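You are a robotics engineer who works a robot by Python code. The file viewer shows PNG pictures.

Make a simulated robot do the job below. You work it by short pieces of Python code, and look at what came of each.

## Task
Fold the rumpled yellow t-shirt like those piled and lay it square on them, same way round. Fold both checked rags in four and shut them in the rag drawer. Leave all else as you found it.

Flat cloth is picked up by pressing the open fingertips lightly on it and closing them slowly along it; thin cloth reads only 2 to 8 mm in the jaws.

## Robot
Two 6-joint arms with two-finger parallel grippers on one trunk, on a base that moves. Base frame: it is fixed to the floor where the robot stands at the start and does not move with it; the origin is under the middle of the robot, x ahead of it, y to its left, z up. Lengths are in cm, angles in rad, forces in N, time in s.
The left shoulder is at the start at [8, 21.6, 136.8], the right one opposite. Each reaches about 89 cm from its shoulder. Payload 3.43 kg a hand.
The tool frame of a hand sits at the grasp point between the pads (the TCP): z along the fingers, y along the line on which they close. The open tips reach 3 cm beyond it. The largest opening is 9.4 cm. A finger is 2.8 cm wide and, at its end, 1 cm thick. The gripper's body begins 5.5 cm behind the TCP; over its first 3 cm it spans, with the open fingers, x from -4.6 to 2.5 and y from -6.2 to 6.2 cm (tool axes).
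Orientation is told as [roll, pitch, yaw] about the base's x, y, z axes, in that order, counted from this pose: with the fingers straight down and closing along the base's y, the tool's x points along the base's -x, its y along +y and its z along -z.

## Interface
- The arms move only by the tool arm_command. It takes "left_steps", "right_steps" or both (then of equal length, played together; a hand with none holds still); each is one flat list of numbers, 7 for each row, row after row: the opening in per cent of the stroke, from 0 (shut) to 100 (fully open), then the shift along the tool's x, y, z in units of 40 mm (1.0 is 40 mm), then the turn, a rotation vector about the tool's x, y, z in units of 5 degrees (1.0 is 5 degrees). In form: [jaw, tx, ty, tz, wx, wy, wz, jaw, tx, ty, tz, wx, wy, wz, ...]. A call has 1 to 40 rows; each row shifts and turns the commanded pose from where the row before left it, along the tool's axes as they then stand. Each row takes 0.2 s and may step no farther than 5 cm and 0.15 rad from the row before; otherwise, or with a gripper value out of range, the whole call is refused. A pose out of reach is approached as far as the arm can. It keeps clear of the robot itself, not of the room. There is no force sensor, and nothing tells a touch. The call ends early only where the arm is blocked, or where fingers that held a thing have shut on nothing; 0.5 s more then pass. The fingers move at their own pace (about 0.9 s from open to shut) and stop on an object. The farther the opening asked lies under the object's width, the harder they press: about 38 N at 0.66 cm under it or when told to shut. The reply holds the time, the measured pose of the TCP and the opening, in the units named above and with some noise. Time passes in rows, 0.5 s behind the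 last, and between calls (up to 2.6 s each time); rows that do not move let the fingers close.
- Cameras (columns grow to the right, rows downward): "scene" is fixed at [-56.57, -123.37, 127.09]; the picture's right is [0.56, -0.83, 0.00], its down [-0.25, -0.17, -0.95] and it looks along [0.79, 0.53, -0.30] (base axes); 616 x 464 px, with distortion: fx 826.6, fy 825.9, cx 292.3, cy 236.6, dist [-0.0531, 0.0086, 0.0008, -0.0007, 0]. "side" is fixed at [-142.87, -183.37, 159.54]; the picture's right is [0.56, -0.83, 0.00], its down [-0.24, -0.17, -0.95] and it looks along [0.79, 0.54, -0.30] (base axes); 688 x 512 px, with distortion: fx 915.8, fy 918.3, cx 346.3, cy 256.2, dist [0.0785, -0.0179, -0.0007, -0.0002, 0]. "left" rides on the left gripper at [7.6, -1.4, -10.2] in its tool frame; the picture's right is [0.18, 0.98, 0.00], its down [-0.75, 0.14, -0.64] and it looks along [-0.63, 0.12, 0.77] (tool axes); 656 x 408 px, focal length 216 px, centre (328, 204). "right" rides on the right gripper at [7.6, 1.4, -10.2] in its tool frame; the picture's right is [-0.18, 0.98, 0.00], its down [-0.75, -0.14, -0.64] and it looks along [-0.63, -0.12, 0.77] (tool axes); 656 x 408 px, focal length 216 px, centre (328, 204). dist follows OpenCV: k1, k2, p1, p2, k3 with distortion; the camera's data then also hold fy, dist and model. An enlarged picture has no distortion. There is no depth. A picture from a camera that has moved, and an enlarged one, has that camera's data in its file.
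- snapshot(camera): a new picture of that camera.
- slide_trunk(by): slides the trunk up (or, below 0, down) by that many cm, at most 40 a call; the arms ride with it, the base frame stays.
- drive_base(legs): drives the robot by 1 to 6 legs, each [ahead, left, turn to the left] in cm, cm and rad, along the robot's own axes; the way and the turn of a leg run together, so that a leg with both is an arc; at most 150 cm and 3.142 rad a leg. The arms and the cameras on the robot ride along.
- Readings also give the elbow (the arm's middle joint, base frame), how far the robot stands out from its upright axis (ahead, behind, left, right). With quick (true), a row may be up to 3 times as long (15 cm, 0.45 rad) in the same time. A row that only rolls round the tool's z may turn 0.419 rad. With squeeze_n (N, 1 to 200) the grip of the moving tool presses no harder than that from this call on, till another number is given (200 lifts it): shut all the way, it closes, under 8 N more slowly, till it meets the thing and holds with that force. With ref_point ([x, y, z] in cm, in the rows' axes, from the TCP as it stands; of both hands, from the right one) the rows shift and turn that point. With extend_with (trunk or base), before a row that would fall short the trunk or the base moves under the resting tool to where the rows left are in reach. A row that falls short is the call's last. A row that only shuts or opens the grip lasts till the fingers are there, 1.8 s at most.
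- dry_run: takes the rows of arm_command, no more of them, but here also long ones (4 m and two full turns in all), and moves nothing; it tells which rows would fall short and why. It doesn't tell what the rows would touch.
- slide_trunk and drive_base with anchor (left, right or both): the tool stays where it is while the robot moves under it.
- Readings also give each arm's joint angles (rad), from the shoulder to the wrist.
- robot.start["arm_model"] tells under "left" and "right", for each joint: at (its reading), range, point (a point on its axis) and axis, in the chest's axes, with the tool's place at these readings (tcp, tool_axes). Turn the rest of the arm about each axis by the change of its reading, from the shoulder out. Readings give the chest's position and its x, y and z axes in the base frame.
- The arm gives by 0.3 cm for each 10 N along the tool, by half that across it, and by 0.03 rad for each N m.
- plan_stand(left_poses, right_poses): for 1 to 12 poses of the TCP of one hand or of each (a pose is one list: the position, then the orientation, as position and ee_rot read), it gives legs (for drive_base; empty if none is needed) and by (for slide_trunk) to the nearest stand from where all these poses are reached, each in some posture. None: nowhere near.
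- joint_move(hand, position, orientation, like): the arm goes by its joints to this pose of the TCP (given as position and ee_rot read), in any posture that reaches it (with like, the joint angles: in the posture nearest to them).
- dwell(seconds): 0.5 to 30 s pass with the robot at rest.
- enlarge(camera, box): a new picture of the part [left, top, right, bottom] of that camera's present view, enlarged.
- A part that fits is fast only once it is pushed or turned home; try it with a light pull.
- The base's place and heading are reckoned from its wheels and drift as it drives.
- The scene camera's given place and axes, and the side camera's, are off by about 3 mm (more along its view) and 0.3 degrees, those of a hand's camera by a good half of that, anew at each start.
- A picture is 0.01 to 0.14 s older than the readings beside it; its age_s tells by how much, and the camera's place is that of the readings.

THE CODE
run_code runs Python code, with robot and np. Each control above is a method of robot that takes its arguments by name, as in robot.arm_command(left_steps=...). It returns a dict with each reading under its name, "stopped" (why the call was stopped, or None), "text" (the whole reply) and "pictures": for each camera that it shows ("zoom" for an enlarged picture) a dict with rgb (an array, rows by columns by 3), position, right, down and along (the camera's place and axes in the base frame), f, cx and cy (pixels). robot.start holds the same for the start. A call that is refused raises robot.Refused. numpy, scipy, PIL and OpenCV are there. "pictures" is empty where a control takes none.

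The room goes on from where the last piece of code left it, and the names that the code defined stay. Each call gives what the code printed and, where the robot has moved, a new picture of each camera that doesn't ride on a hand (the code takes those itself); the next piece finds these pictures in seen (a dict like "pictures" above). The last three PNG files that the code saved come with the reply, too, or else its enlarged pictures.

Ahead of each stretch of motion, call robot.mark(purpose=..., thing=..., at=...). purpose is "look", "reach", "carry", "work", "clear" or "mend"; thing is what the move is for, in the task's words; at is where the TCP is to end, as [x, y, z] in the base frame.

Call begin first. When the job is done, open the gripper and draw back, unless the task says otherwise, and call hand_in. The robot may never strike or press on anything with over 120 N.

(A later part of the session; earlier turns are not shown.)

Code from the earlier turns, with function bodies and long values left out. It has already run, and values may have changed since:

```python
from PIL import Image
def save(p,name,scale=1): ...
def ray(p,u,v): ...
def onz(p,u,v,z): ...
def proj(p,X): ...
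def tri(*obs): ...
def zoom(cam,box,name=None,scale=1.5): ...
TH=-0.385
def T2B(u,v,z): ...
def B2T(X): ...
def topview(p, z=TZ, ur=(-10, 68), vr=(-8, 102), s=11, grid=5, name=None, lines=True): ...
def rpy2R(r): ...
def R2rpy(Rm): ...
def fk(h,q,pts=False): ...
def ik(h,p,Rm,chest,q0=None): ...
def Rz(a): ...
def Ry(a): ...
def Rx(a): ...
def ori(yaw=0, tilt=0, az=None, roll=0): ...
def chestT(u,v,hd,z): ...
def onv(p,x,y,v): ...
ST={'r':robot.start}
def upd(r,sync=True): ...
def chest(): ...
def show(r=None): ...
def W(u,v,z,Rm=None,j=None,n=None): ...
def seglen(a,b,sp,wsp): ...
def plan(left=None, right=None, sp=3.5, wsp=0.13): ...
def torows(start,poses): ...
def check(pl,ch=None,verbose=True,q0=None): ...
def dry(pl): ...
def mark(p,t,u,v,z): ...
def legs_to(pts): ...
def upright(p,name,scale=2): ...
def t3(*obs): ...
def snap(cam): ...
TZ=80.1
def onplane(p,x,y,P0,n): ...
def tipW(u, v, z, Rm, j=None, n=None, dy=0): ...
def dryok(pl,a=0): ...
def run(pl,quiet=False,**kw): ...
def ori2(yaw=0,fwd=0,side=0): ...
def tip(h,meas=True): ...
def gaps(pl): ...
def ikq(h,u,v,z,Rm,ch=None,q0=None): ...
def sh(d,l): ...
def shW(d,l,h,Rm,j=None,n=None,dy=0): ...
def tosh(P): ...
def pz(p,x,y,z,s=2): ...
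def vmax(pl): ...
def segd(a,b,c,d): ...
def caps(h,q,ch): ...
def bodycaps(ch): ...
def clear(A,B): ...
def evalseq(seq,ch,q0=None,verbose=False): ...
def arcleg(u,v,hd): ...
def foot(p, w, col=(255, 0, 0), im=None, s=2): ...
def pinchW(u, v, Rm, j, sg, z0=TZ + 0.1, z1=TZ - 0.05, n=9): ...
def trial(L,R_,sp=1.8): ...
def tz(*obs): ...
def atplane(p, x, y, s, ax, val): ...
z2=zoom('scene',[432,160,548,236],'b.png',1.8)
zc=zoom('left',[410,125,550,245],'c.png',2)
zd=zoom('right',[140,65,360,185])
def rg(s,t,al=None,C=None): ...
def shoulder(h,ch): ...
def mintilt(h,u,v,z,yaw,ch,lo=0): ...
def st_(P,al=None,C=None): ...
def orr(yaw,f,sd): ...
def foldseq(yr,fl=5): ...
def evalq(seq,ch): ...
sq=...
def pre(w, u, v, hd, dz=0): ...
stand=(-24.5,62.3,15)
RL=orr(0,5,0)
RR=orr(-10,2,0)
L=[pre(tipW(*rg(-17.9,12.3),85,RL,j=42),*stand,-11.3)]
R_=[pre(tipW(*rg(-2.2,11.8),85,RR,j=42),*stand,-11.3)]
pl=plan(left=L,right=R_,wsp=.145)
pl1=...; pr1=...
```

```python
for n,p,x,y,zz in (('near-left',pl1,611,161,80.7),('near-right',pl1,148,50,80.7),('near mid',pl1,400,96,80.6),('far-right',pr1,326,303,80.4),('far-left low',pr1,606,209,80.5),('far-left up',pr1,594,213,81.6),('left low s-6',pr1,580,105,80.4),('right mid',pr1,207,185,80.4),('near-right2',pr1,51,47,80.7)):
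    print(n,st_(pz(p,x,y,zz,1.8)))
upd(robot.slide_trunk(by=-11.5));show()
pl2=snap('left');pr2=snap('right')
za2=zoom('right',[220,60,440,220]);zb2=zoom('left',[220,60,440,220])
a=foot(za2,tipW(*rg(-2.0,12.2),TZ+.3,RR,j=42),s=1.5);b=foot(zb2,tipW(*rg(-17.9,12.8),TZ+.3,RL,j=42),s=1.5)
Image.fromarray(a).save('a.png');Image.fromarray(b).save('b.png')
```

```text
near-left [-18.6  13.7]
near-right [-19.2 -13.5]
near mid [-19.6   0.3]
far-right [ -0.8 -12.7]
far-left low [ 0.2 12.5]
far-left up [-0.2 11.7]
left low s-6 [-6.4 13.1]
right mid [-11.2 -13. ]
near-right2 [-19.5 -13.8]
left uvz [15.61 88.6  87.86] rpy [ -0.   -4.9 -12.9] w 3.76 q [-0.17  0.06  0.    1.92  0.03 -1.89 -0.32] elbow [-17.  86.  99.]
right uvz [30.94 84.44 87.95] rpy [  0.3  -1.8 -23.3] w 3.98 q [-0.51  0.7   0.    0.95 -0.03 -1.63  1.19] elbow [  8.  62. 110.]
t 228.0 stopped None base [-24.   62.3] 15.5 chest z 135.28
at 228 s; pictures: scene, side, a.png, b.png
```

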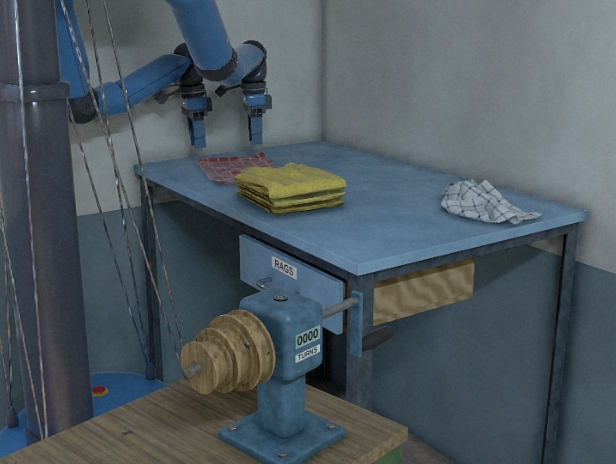

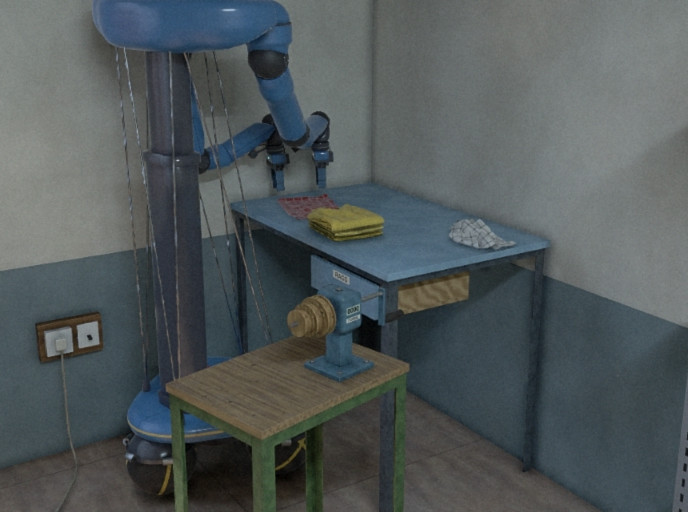

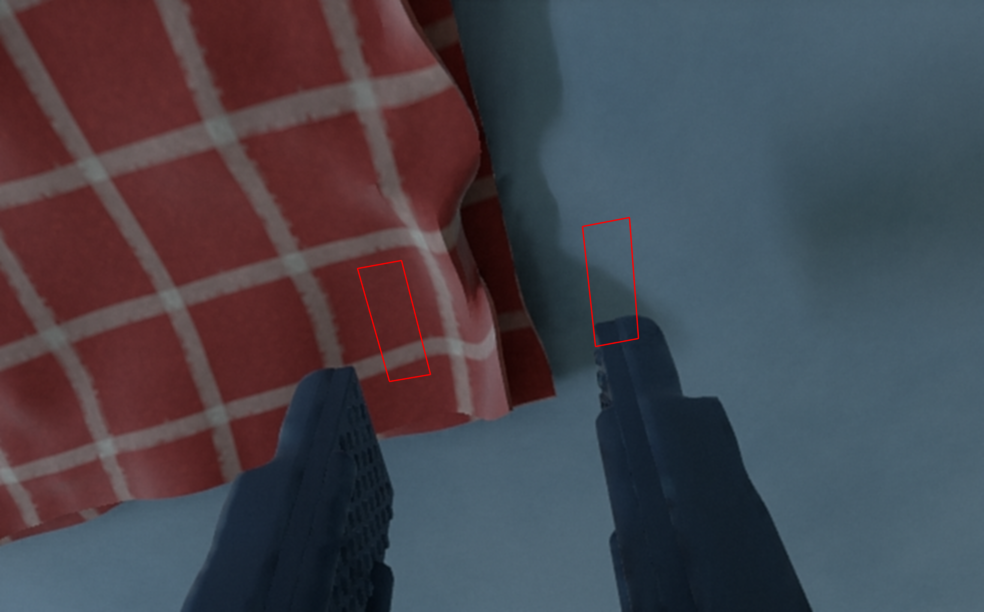

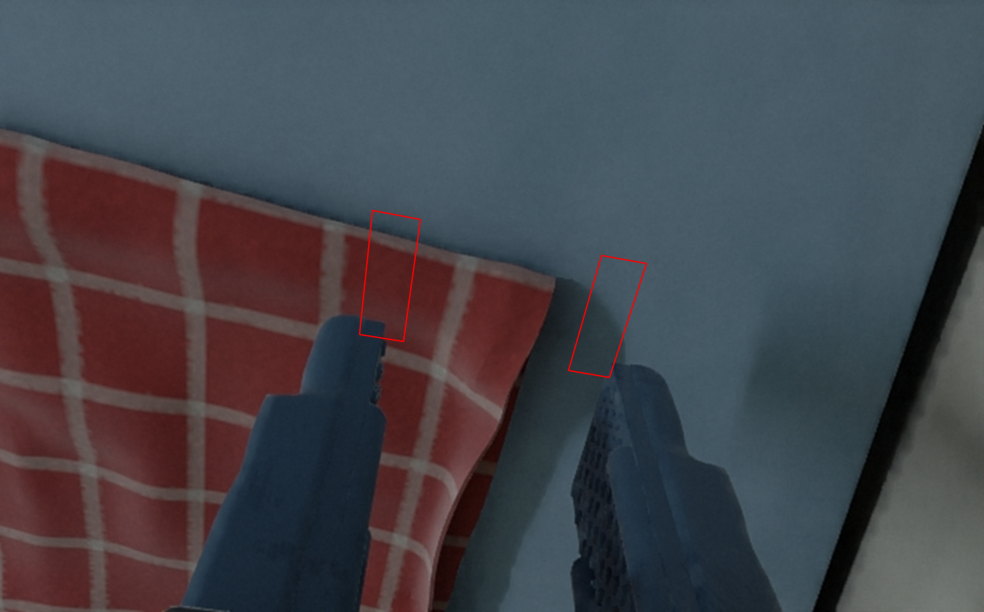

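```python
RL=orr(0,4,-1.5);RR=orr(-8,2,-1)
L=pinchW(*rg(-17.5,12.8),RL,41,-1,z0=TZ+.08,n=8);R_=pinchW(*rg(-1.8,11.9),RR,41,-1,z0=TZ+.08,n=8)
L[0]['n']=4
pl=plan(left=L+[dict(p=None,R=None,j=0,n=2)],right=R_+[None])
print(evalq([dict(left=L[0],right=R_[0])],chest()))
if check(pl): run(pl)
print(st_(tip('left')),st_(tip('right')),tip('left'),tip('right'))
za2=zoom('right',[220,60,440,220],'a.png',1.5)
zb2=zoom('left',[220,60,440,220],'b.png',1.5)
z1=zoom('scene',[170,120,310,200],'c.png',2)
```

```text
[0.0, 0.89, 3.02, 0.51, 99.35]
left 14 rows; bad [] .. [] maxjump 0.04 qmin [-0.19  0.04  1.76  0.03 -1.86 -0.34] qmax [-0.15  0.06  1.88  0.05 -1.76 -0.3 ] elbow zmin 99.0 umin -17.0
right 14 rows; bad [] .. [] maxjump 0.08 qmin [-0.51  0.68  0.67 -0.04 -1.58  1.14] qmax [-0.5   0.76  0.89 -0.03 -1.43  1.18] elbow zmin 109.0 umin 8.0
left uvz [15.78 87.31 83.17] rpy [ -1.5  -4.1 -13.3] w 0.86 q [-0.19  0.04  0.    1.78  0.05 -1.76 -0.3 ] elbow [-17.  86.  99.]
right uvz [30.76 82.94 83.25] rpy [ -0.3  -2.2 -21.1] w 0.28 q [-0.5   0.68  0.    0.84 -0.04 -1.5   1.14] elbow [  7.  61. 109.]
t 231.0 stopped None base [-24.   62.3] 15.5 chest z 135.28
[-17.5  11.1] [-2.  10.3] [15.96823681 87.18017546 80.17878396] [30.86216103 82.88923401 80.25220321]
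at 231 s; pictures: scene, side, a.png, b.png, c.png
```

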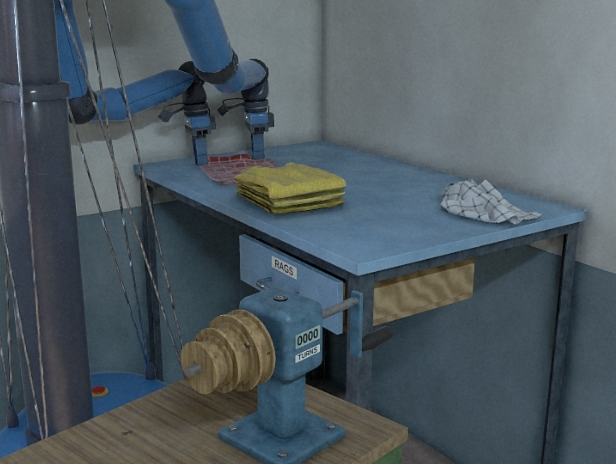

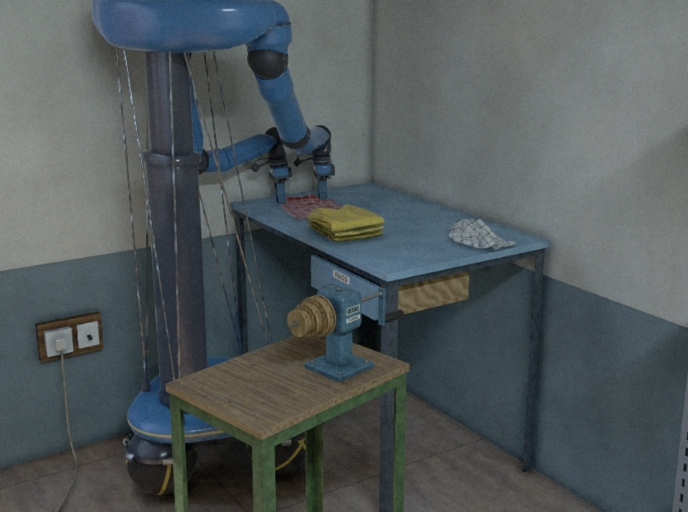

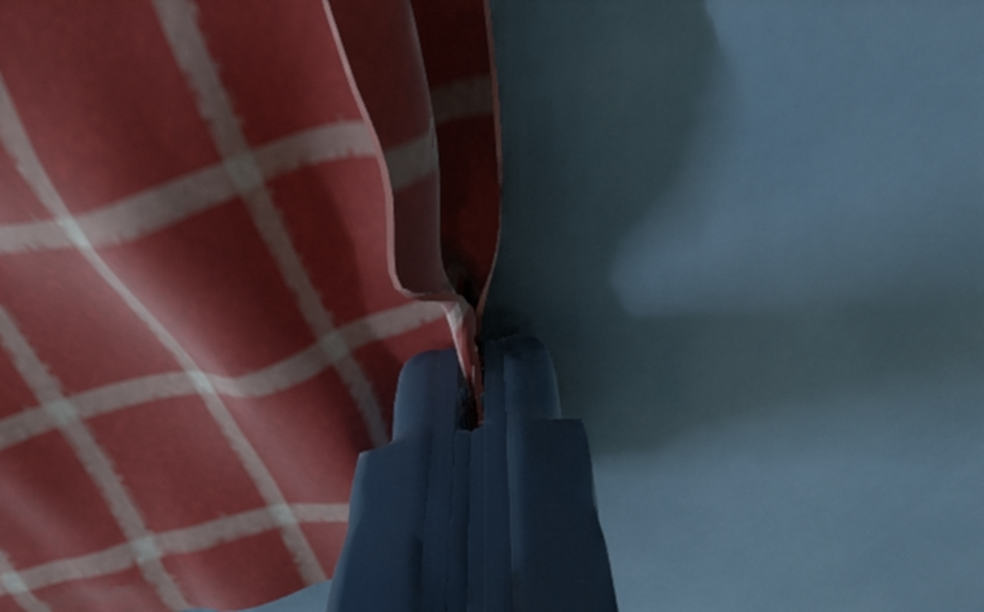

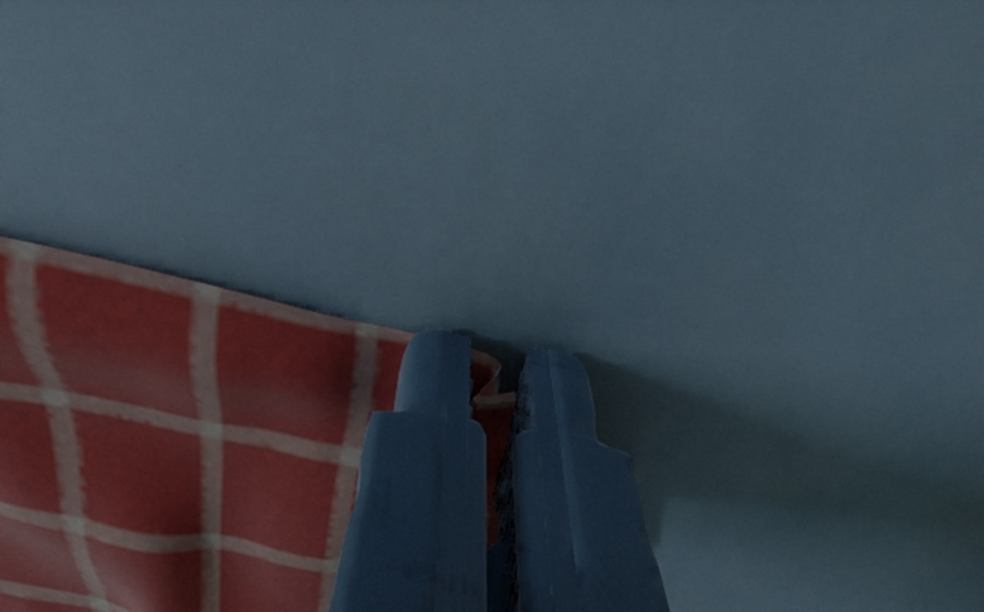

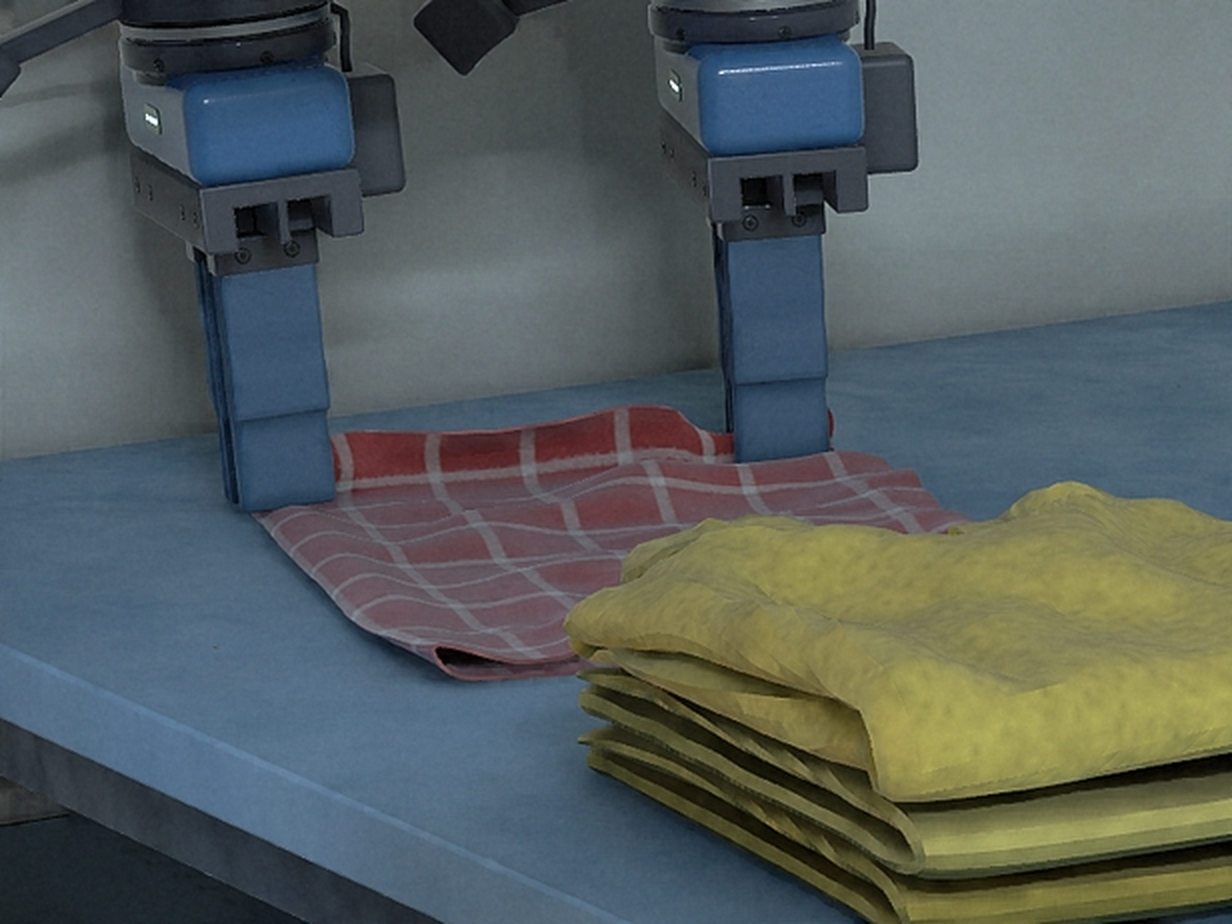

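```python
mark('work','red checked rag',18.5,64.5,84.6)
path=[(10.3,83,0,4,2),(7.2,87.2,1,7,1),(2.5,89.3,2,10,0),(-2.8,89,3,11,0),(-7.3,86.3,4,10,0),(-9.8,83,4,8,0)]
L=[tipW(*rg(-17.5-.4*i/5,t+.5-1.0*i/5),z,orr(0,fl,sd)) for i,(t,z,sd,fl,fr) in enumerate(path)]
R_=[tipW(*rg(-1.9-.5*i/5,t-.3+.2*i/5),z,orr(-8,fr,sd)) for i,(t,z,sd,fl,fr) in enumerate(path)]
L[0]['n']=2
pl=plan(left=L,right=R_,sp=2.2)
print(gaps(pl),evalq([dict(left=a,right=b) for a,b in zip(L,R_)],chest()))
if check(pl): run(pl)
pl_=snap('left');pr_=snap('right')
save(pr_,'a.png',1.8);save(pl_,'b.png',1.8)
z1=zoom('scene',[170,120,310,200],'c.png',2)
```

```text
[15.5 15.6 15.6 15.6 15.6 15.6 15.6 15.6 15.6 15.5 15.5 15.5 15.5 15.5
 15.5 15.5] [0.0, 0.85, -3.19, 0.86, 99.03]
left 16 rows; bad [] .. [] maxjump 0.06 qmin [-0.86 -0.01  1.82 -0.12 -1.94 -0.29] qmax [-0.2   0.05  2.12  0.03 -1.8   0.32] elbow zmin 99.0 umin -19.0
right 16 rows; bad [] .. [] maxjump 0.11 qmin [-0.49  0.16  0.9  -0.03 -1.97  0.84] qmax [-0.19  0.66  1.74  0.06 -1.55  1.13] elbow zmin 100.0 umin -3.0
left uvz [10.28 66.29 85.85] rpy [  4.   -7.9 -13.3] w 0.8 q [-0.86  0.02  0.    1.89 -0.12 -1.8   0.33] elbow [-19.  83.  99.]
right uvz [25.88 63.09 85.86] rpy [  4.    0.7 -20.9] w 0.26 q [-0.19  0.16  0.    1.73  0.06 -1.84  0.84] elbow [ -3.  48. 100.]
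t 235.3 stopped None base [-24.   62.3] 15.5 chest z 135.28
at 235 s; pictures: scene, side, a.png, b.png, c.png
```

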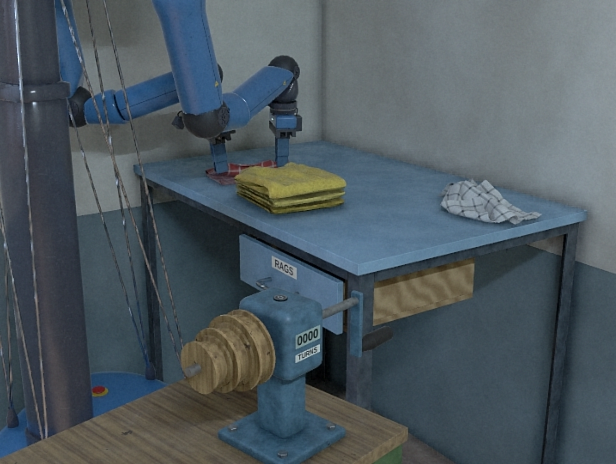

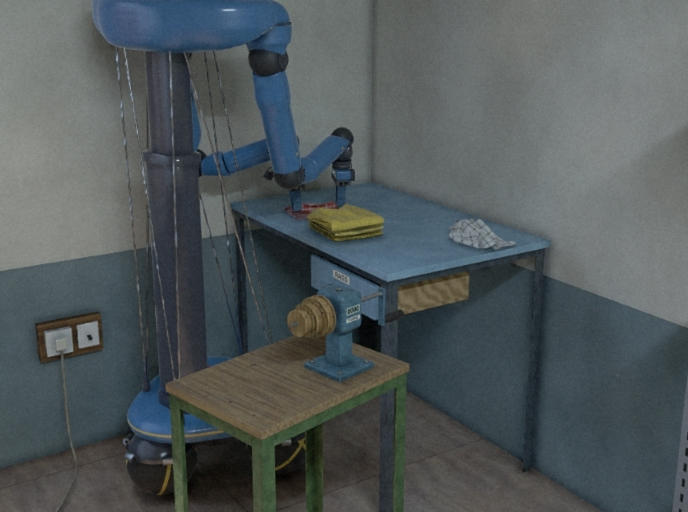

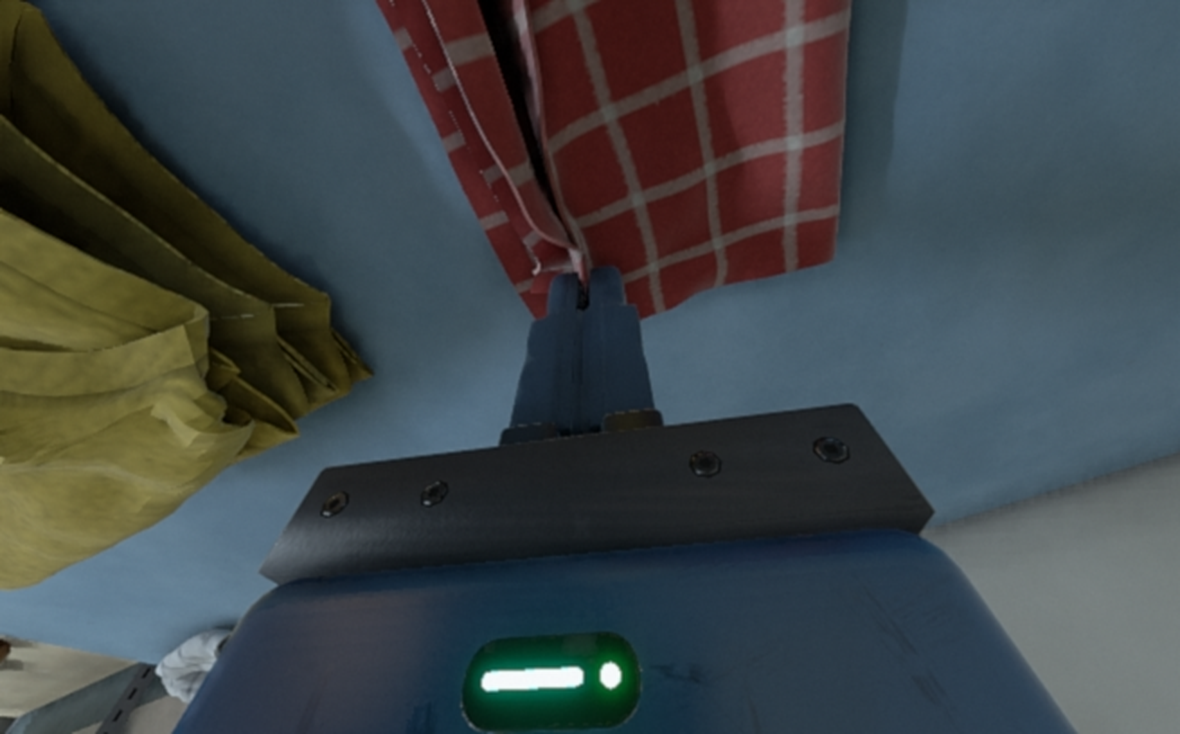

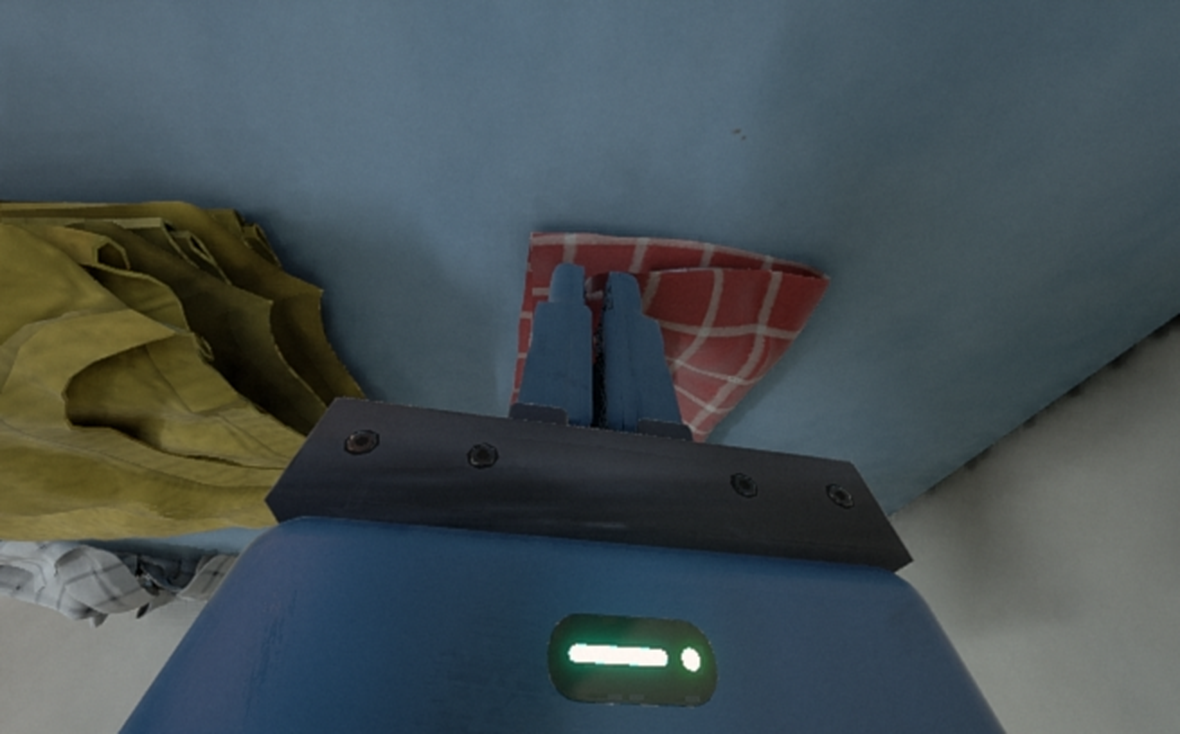

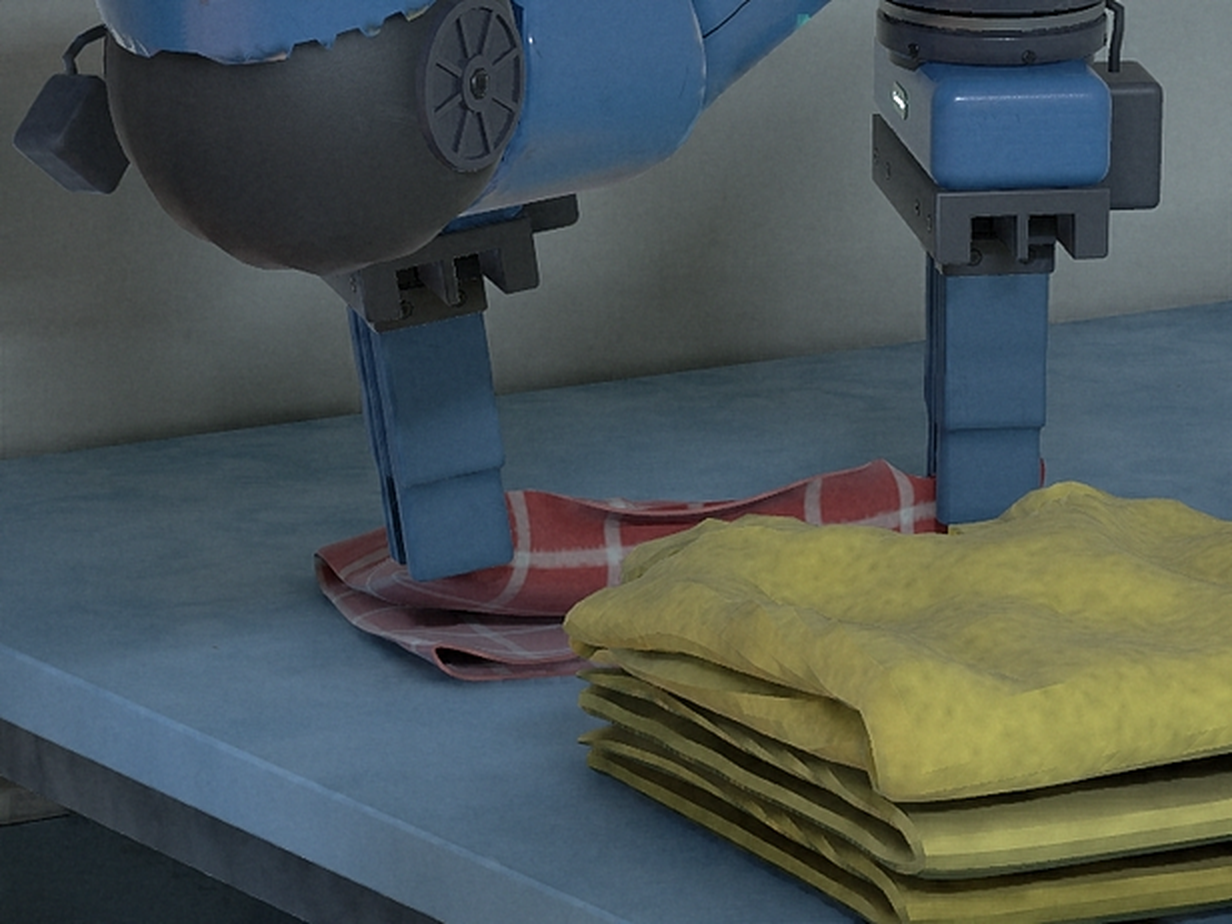

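```python
RL=orr(0,7,4);RR=orr(-8,0,4)
pl=plan(left=[tipW(*rg(-18.2,-10.9),81.7,RL,n=3)],right=[tipW(*rg(-2.5,-10.4),81.6,RR)])
if check(pl): run(pl,quiet=True)
mark('clear','red checked rag',19,62,95)
L=[tipW(*rg(-18.2,-11.8),81.8,orr(0,7,3),j=28,n=4),tipW(*rg(-18.2,-13.1),81.9,orr(0,7,0),j=30,n=3),tipW(*rg(-18,-13.3),86,orr(0,9,0),j=34,n=2),tipW(*rg(-16,-11.5),92,orr(0,20,0),j=42)]
R_=[tipW(*rg(-2.5,-11.4),81.7,RR,j=25),tipW(*rg(-2.5,-12.8),81.8,RR,j=27),tipW(*rg(-2,-13.2),86,orr(-8,3,2),j=32),tipW(*rg(1,-15),92,orr(-5,12,0),j=42)]
pl=plan(left=L,right=R_,sp=3)
print(evalq([dict(left=a,right=b) for a,b in zip(L,R_)],chest()))
if check(pl): run(pl)
pl_=snap('left');pr_=snap('right')
save(pr_,'a.png',1.8);save(pl_,'b.png',1.8)
z1=zoom('scene',[170,120,310,200],'c.png',2)
```

```text
left 3 rows; bad [] .. [] maxjump 0.01 qmin [-0.87  0.02  1.85 -0.12 -1.79  0.33] qmax [-0.86  0.02  1.88 -0.11 -1.78  0.34] elbow zmin 99.0 umin -19.0
right 3 rows; bad [] .. [] maxjump 0.01 qmin [-0.19  0.14  1.71  0.06 -1.83  0.84] qmax [-0.18  0.15  1.72  0.06 -1.8   0.84] elbow zmin 100.0 umin -3.0
[0.0, 0.4, -3.6, 0.9, 99.13]
left 12 rows; bad [] .. [] maxjump 0.07 qmin [-0.9   0.02  1.85 -0.13 -1.86  0.32] qmax [-0.87  0.04  2.15 -0.05 -1.76  0.38] elbow zmin 99.0 umin -19.0
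right 12 rows; bad [] .. [] maxjump 0.06 qmin [-0.18  0.1   1.72 -0.14 -2.    0.66] qmax [-0.13  0.15  2.02  0.06 -1.81  0.83] elbow zmin 100.0 umin -4.0
left uvz [11.39 65.1  94.74] rpy [ -0.2 -19.7 -13.1] w 4.0 q [-0.87  0.02  0.    2.15 -0.13 -1.85  0.32] elbow [-19.  83.  99.]
right uvz [27.51 57.69 94.84] rpy [  1.1 -11.7 -18.3] w 3.96 q [-0.14  0.15  0.    2.02 -0.13 -2.    0.66] elbow [ -3.  47. 100.]
t 239.2 stopped None base [-24.   62.3] 15.5 chest z 135.28
at 239 s; pictures: scene, side, a.png, b.png, c.png
```

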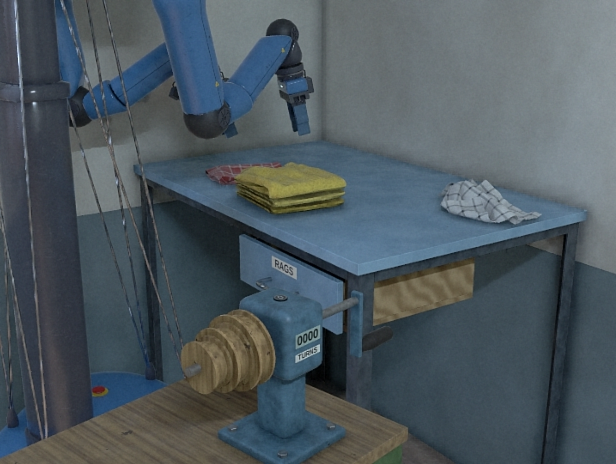

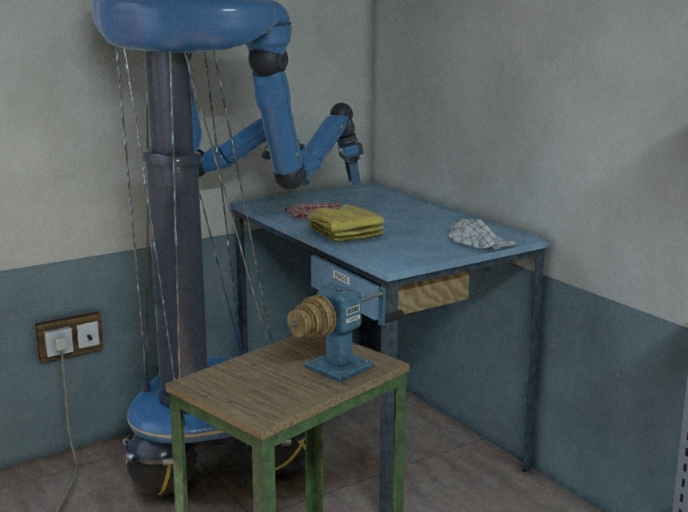

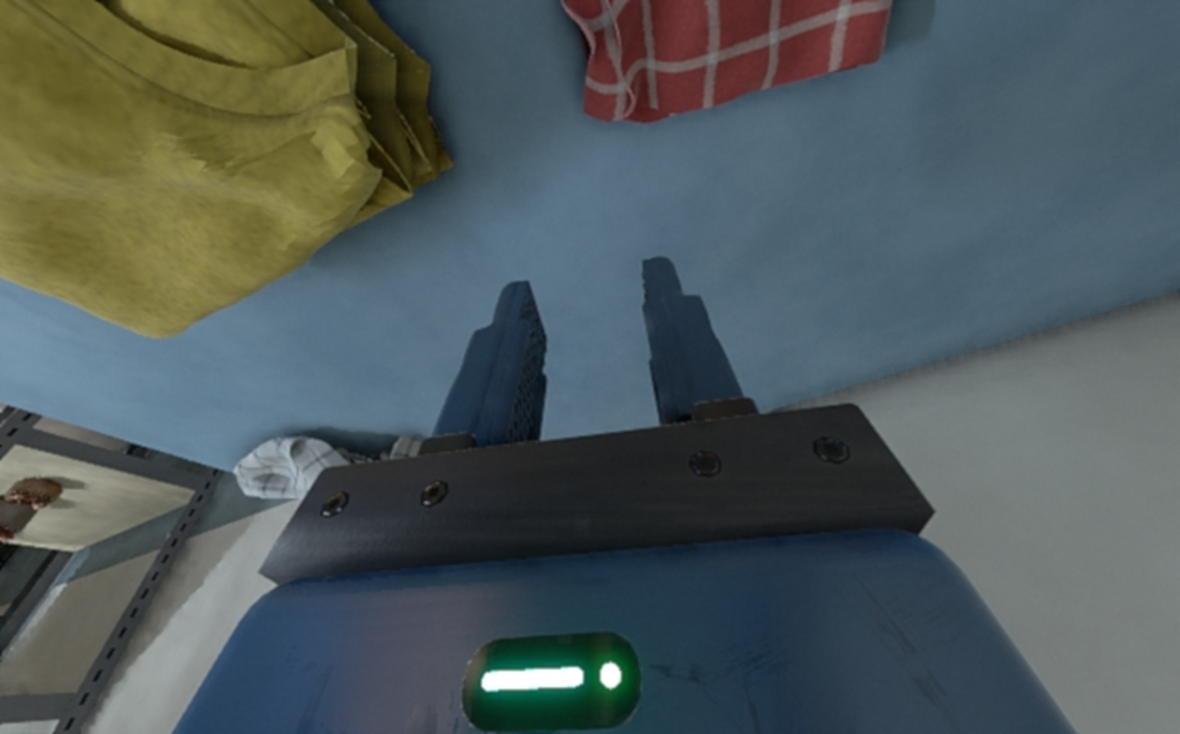

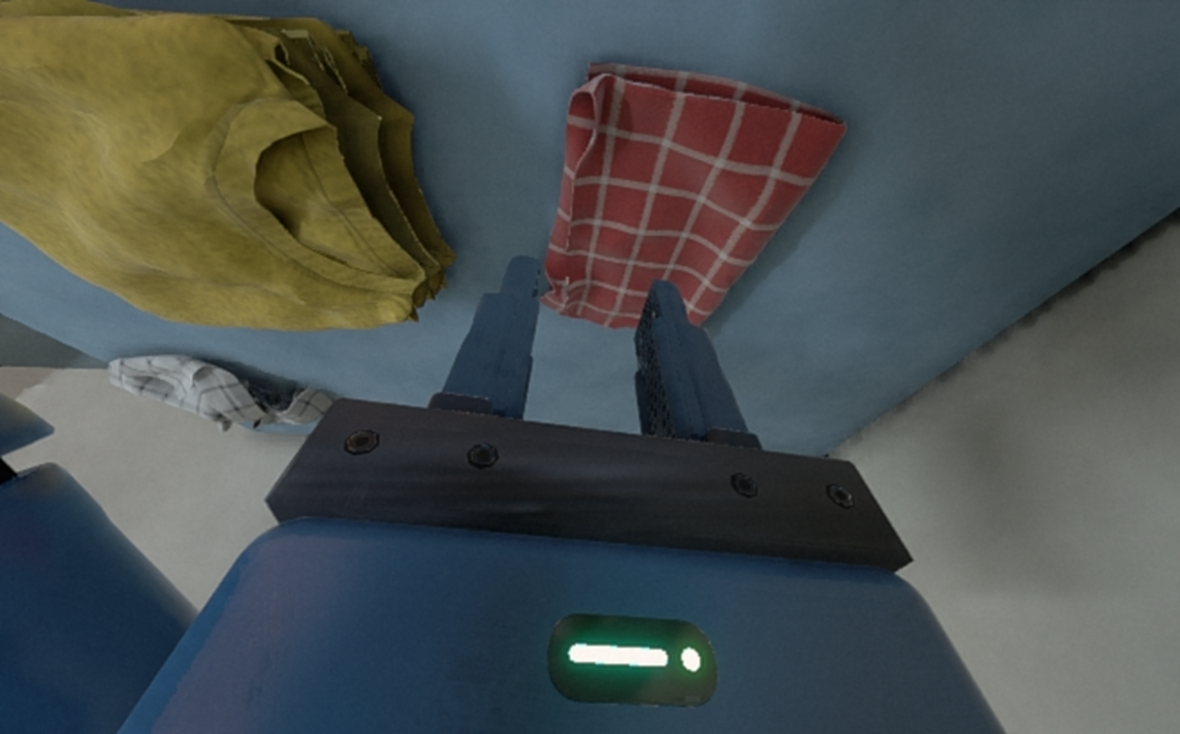

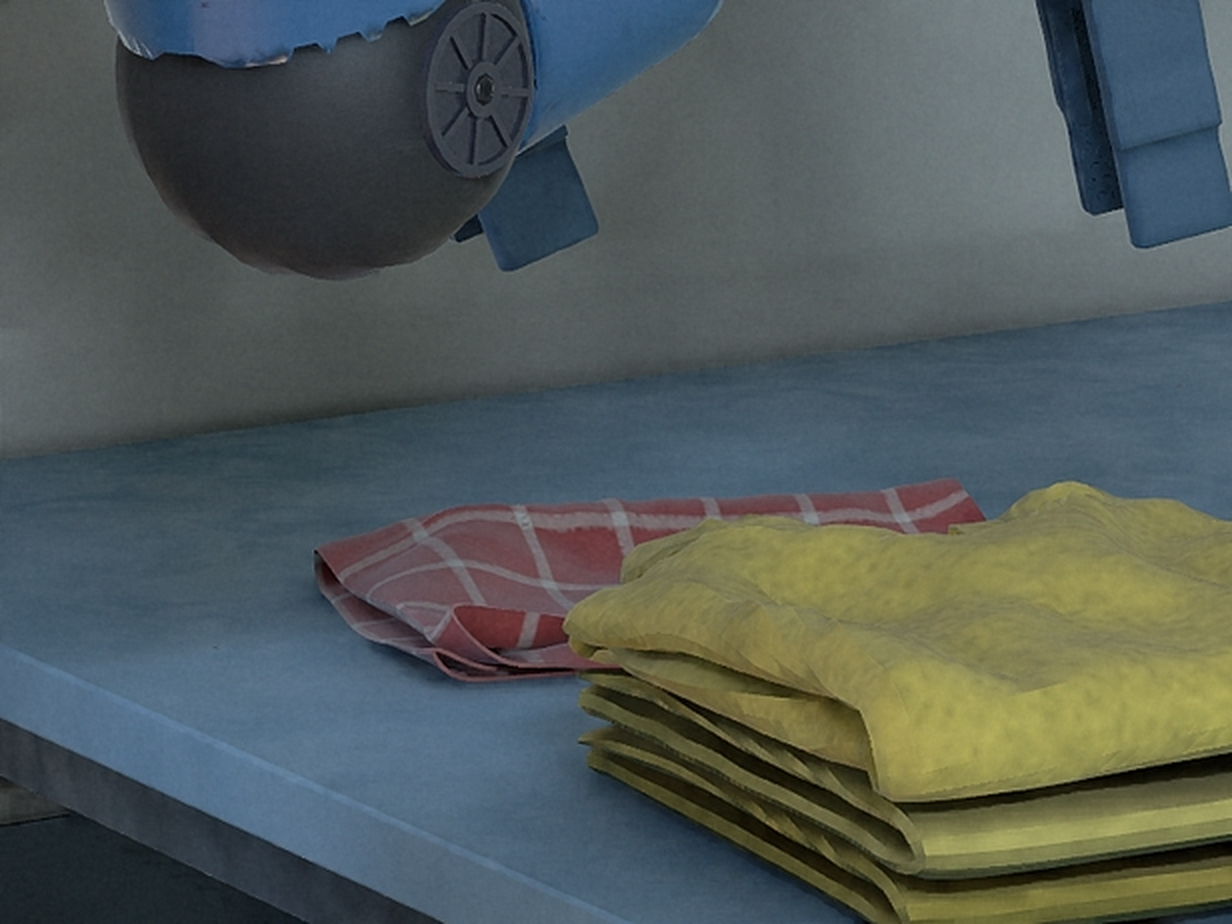

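```python
print('W1',tz((zd,467,462,1.9),(zc,828,570,2)),tz((zd,467,462,1.9),(z2,455,405,1.8)))
for n,a,b in (('flap x1',(450,360),(405,492)),('flap x2',(487,263),(275,492)),('flap x3',(318,312),(440,548)),('edge a1',(503,410),(388,421)),('edge a2',(565,305),(262,437)),('edge b1',(425,420),(483,476)),('lobe1',(480,478),(545,440)),('lobe1b',(480,478),(455,383)),('lobe2',(590,483),(455,383)),('lobe3',(712,493),(365,320)),('lobe0',(370,470),(598,505)),('lobe0b',(370,470),(545,440))):
    print(n,tz((zd,*a,1.9),(z2,*b,1.8)))
print('W4 flap',tz((zd,1072,432,1.9),(zc,378,283,2)),tz((zd,1107,517,1.9),(zc,405,155,2)),tz((zd,1003,532,1.9),(zc,530,265,2)),tz((zd,1050,390,1.9),(zc,373,362,2)),tz((zd,985,478,1.9),(zc,527,356,2)))
```

```text
W1 (array([41.41, 11.24, 83.95]), array([0.03, 0.03])) (array([41.43, 11.18, 83.61]), array([0.23, 0.23]))
flap x1 (array([40.13, 11.24, 81.79]), array([0.22, 0.22]))
flap x2 (array([38.22, 13.29, 81.61]), array([0.24, 0.24]))
flap x3 (array([38.77,  8.87, 81.25]), array([0.2, 0.2]))
edge a1 (array([40.68, 12.42, 83.08]), array([0.23, 0.23]))
edge a2 (array([39.05, 14.68, 82.4 ]), array([0.16, 0.16]))
edge b1 (array([41.19, 10.01, 82.25]), array([0.2, 0.2]))
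lobe1 (array([43.09, 10.24, 82.58]), array([0.04, 0.04]))
lobe1b (array([41.64, 11.45, 84.01]), array([0.2, 0.2]))
lobe2 (array([43.23, 13.12, 83.26]), array([0.02, 0.02]))
lobe3 (array([43.44, 16.16, 84.07]), array([0., 0.]))
lobe0 (array([42.41,  7.7 , 81.98]), array([0.25, 0.25]))
lobe0b (array([41.51,  8.64, 83.3 ]), array([0.14, 0.14]))
W4 flap (array([45.41, 24.54, 81.98]), array([0., 0.])) (array([48.19, 25.01, 82.27]), array([0.02, 0.02])) (array([46.3 , 22.53, 83.99]), array([0.05, 0.05])) (array([43.69, 24.3 , 82.31]), array([0.07, 0.07])) (array([44.28, 22.46, 84.38]), array([0.09, 0.09]))
at 239 s; pictures: none, as the robot has not moved
```

```python
mark('reach','white checked rag',42,18,91)
r=robot.drive_base(legs=[arcleg(-24.5,38,-15)]);upd(r);show()
L=[tipW(27,26,93,ori(-18,22,-25),j=40),tipW(42.6,27.2,92,ori(9,8,-25),j=34)]
R_=[tipW(30,8.5,93,ori(30,16,-5),j=36),tipW(40.2,10.8,92.5,ori(113,8,-5),j=26)]
pl=plan(left=L,right=R_,wsp=.148)
print([float(evalseq([dict(left=dict(p=a[0],R=a[1]),right=dict(p=b[0],R=b[1]))],chest())[1]) for a,b in list(zip(pl['left'],pl['right']))[::2]])
if check(pl): run(pl)
pl1=snap('left');pr1=snap('right')
save(pr1,'a.png',1.8);save(pl1,'b.png',1.8)
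```

```text
left uvz [ 7.15 22.21 94.72] rpy [  0.1 -19.9 -44.1] w 4.0 q [-0.87  0.02  0.    2.15 -0.13 -1.84  0.32] elbow [-10.  53.  99.]
right uvz [17.15  7.62 94.81] rpy [  1.1 -11.6 -49.2] w 3.96 q [-0.14  0.15  0.    2.02 -0.13 -2.    0.66] elbow [-14.  14. 100.]
t 241.8 stopped None base [-24.8  38.4] -15.5 chest z 135.28
[2.3, 3.6, 5.0, 5.7, 5.3, 5.3, 5.5, 5.4, 4.6, 4.7]
left 20 rows; bad [] .. [] maxjump 0.11 qmin [-0.83  0.03  1.11 -0.13 -1.84  0.32] qmax [-0.24  0.72  2.14 -0.01 -1.7   0.66] elbow zmin 99.0 umin -9.0
right 20 rows; bad [] .. [] maxjump 0.14 qmin [-0.2   0.17  1.01 -0.13 -1.98 -2.04] qmax [-0.14  0.78  1.99  0.03 -1.66  0.53] elbow zmin 100.0 umin -13.0
left uvz [42.19 27.42 95.02] rpy [-4.7 -6.7  9.5] w 3.12 q [-0.24  0.72  0.    1.12 -0.01 -1.7   0.66] elbow [ 12.  44. 110.]
right uvz [39.69 10.84 95.53] rpy [ -7.2   3.8 112.8] w 2.46 q [-0.2   0.78  0.    1.03 -0.   -1.66 -2.04] elbow [  5.  13. 112.]
t 247.3 stopped None base [-24.8  38.4] -15.4 chest z 135.28
at 247 s; pictures: scene, side, a.png, b.png
```

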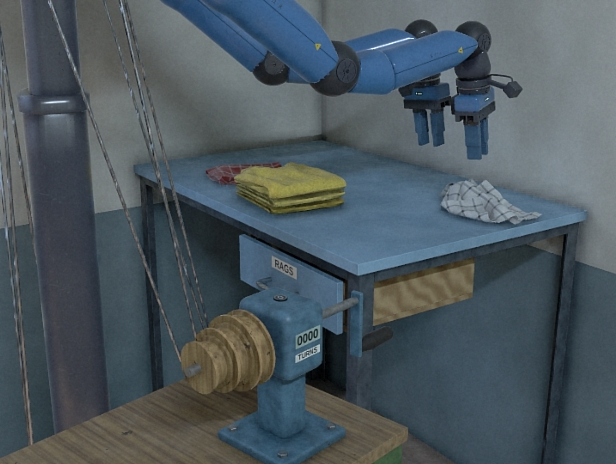

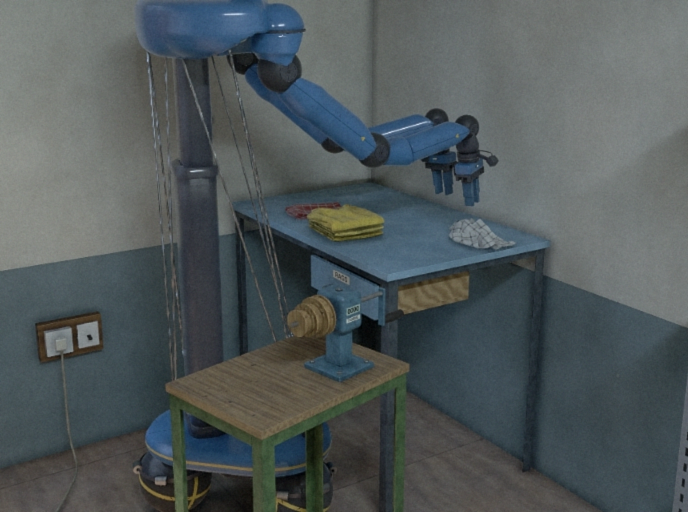

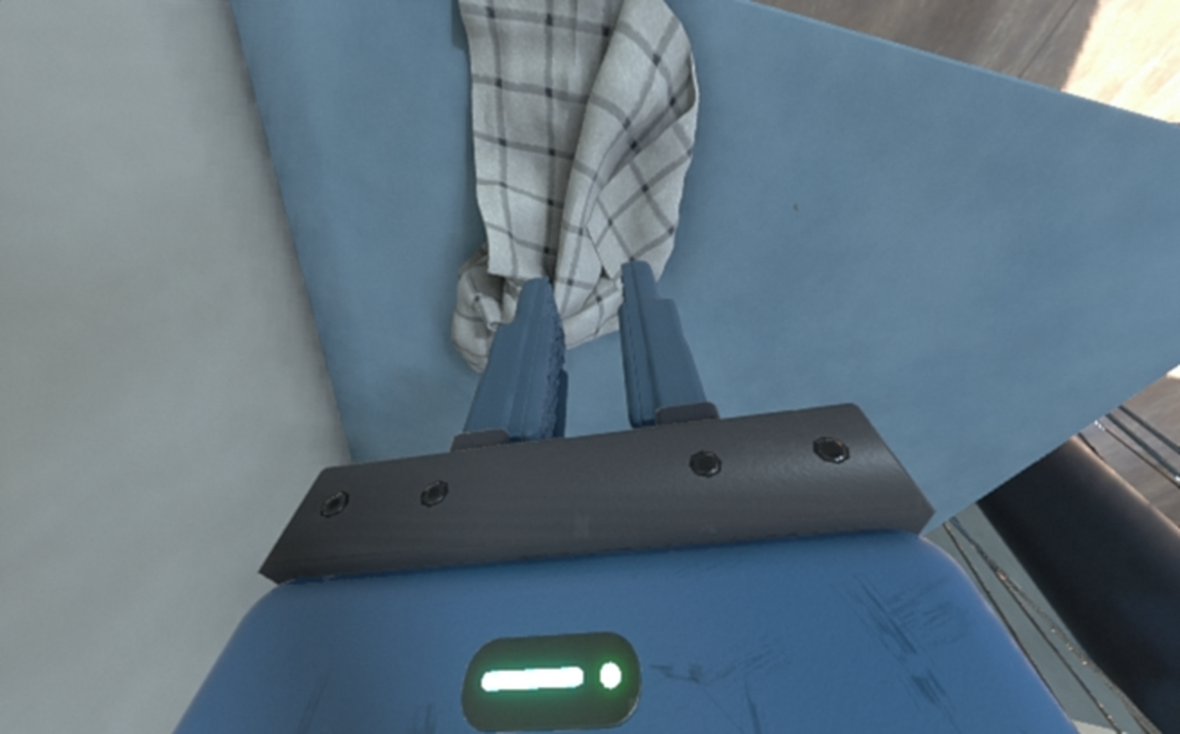

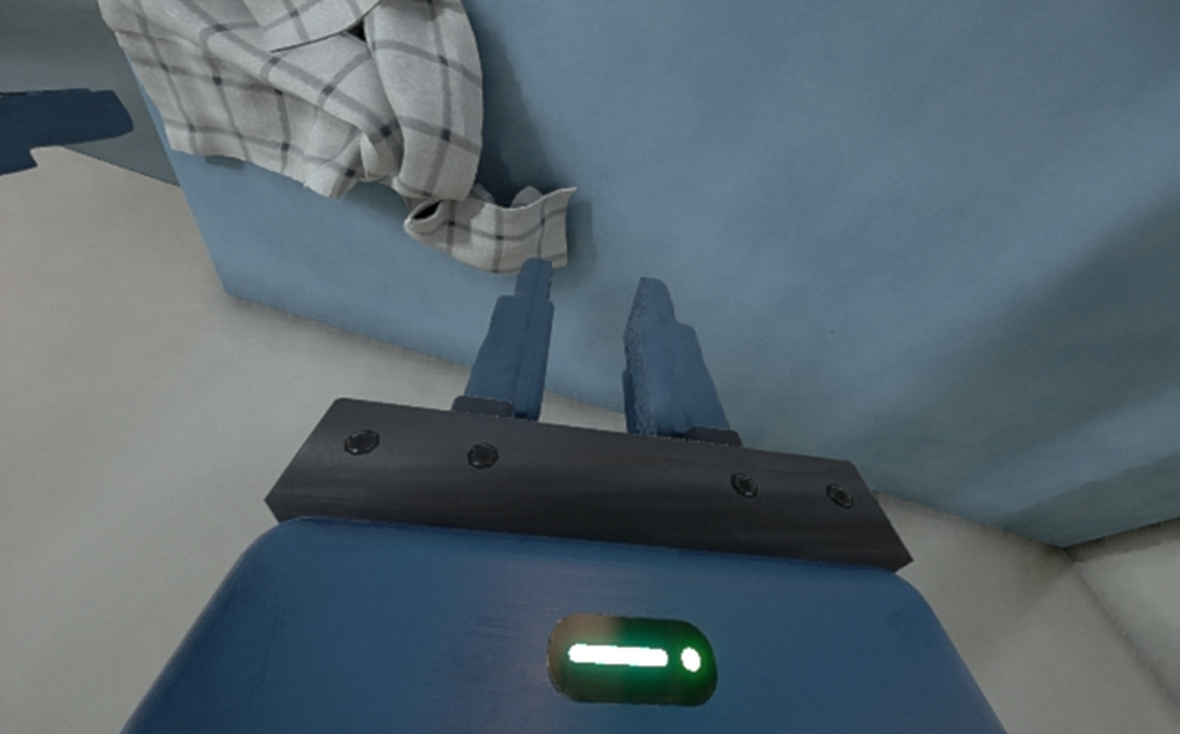

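```python
ze=zoom('right',[225,0,415,215],'a.png',2.2)
zf=zoom('left',[45,0,335,165],'b.png',2)
upd(robot.slide_trunk(by=-5));show()
zg=zoom('right',[225,0,435,230],'c.png',2.2)
zh=zoom('left',[180,40,400,200])
```

```text
left uvz [42.19 27.42 90.03] rpy [-4.7 -6.7  9.5] w 3.12 q [-0.24  0.72  0.    1.12 -0.01 -1.7   0.66] elbow [ 12.  44. 106.]
right uvz [39.76 10.82 90.58] rpy [ -7.2   3.8 112.8] w 2.46 q [-0.2   0.78  0.    1.02 -0.   -1.66 -2.04] elbow [  5.  13. 107.]
t 248.5 stopped None base [-24.8  38.4] -15.4 chest z 130.28
at 248 s; pictures: scene, side, a.png, b.png, c.png
```

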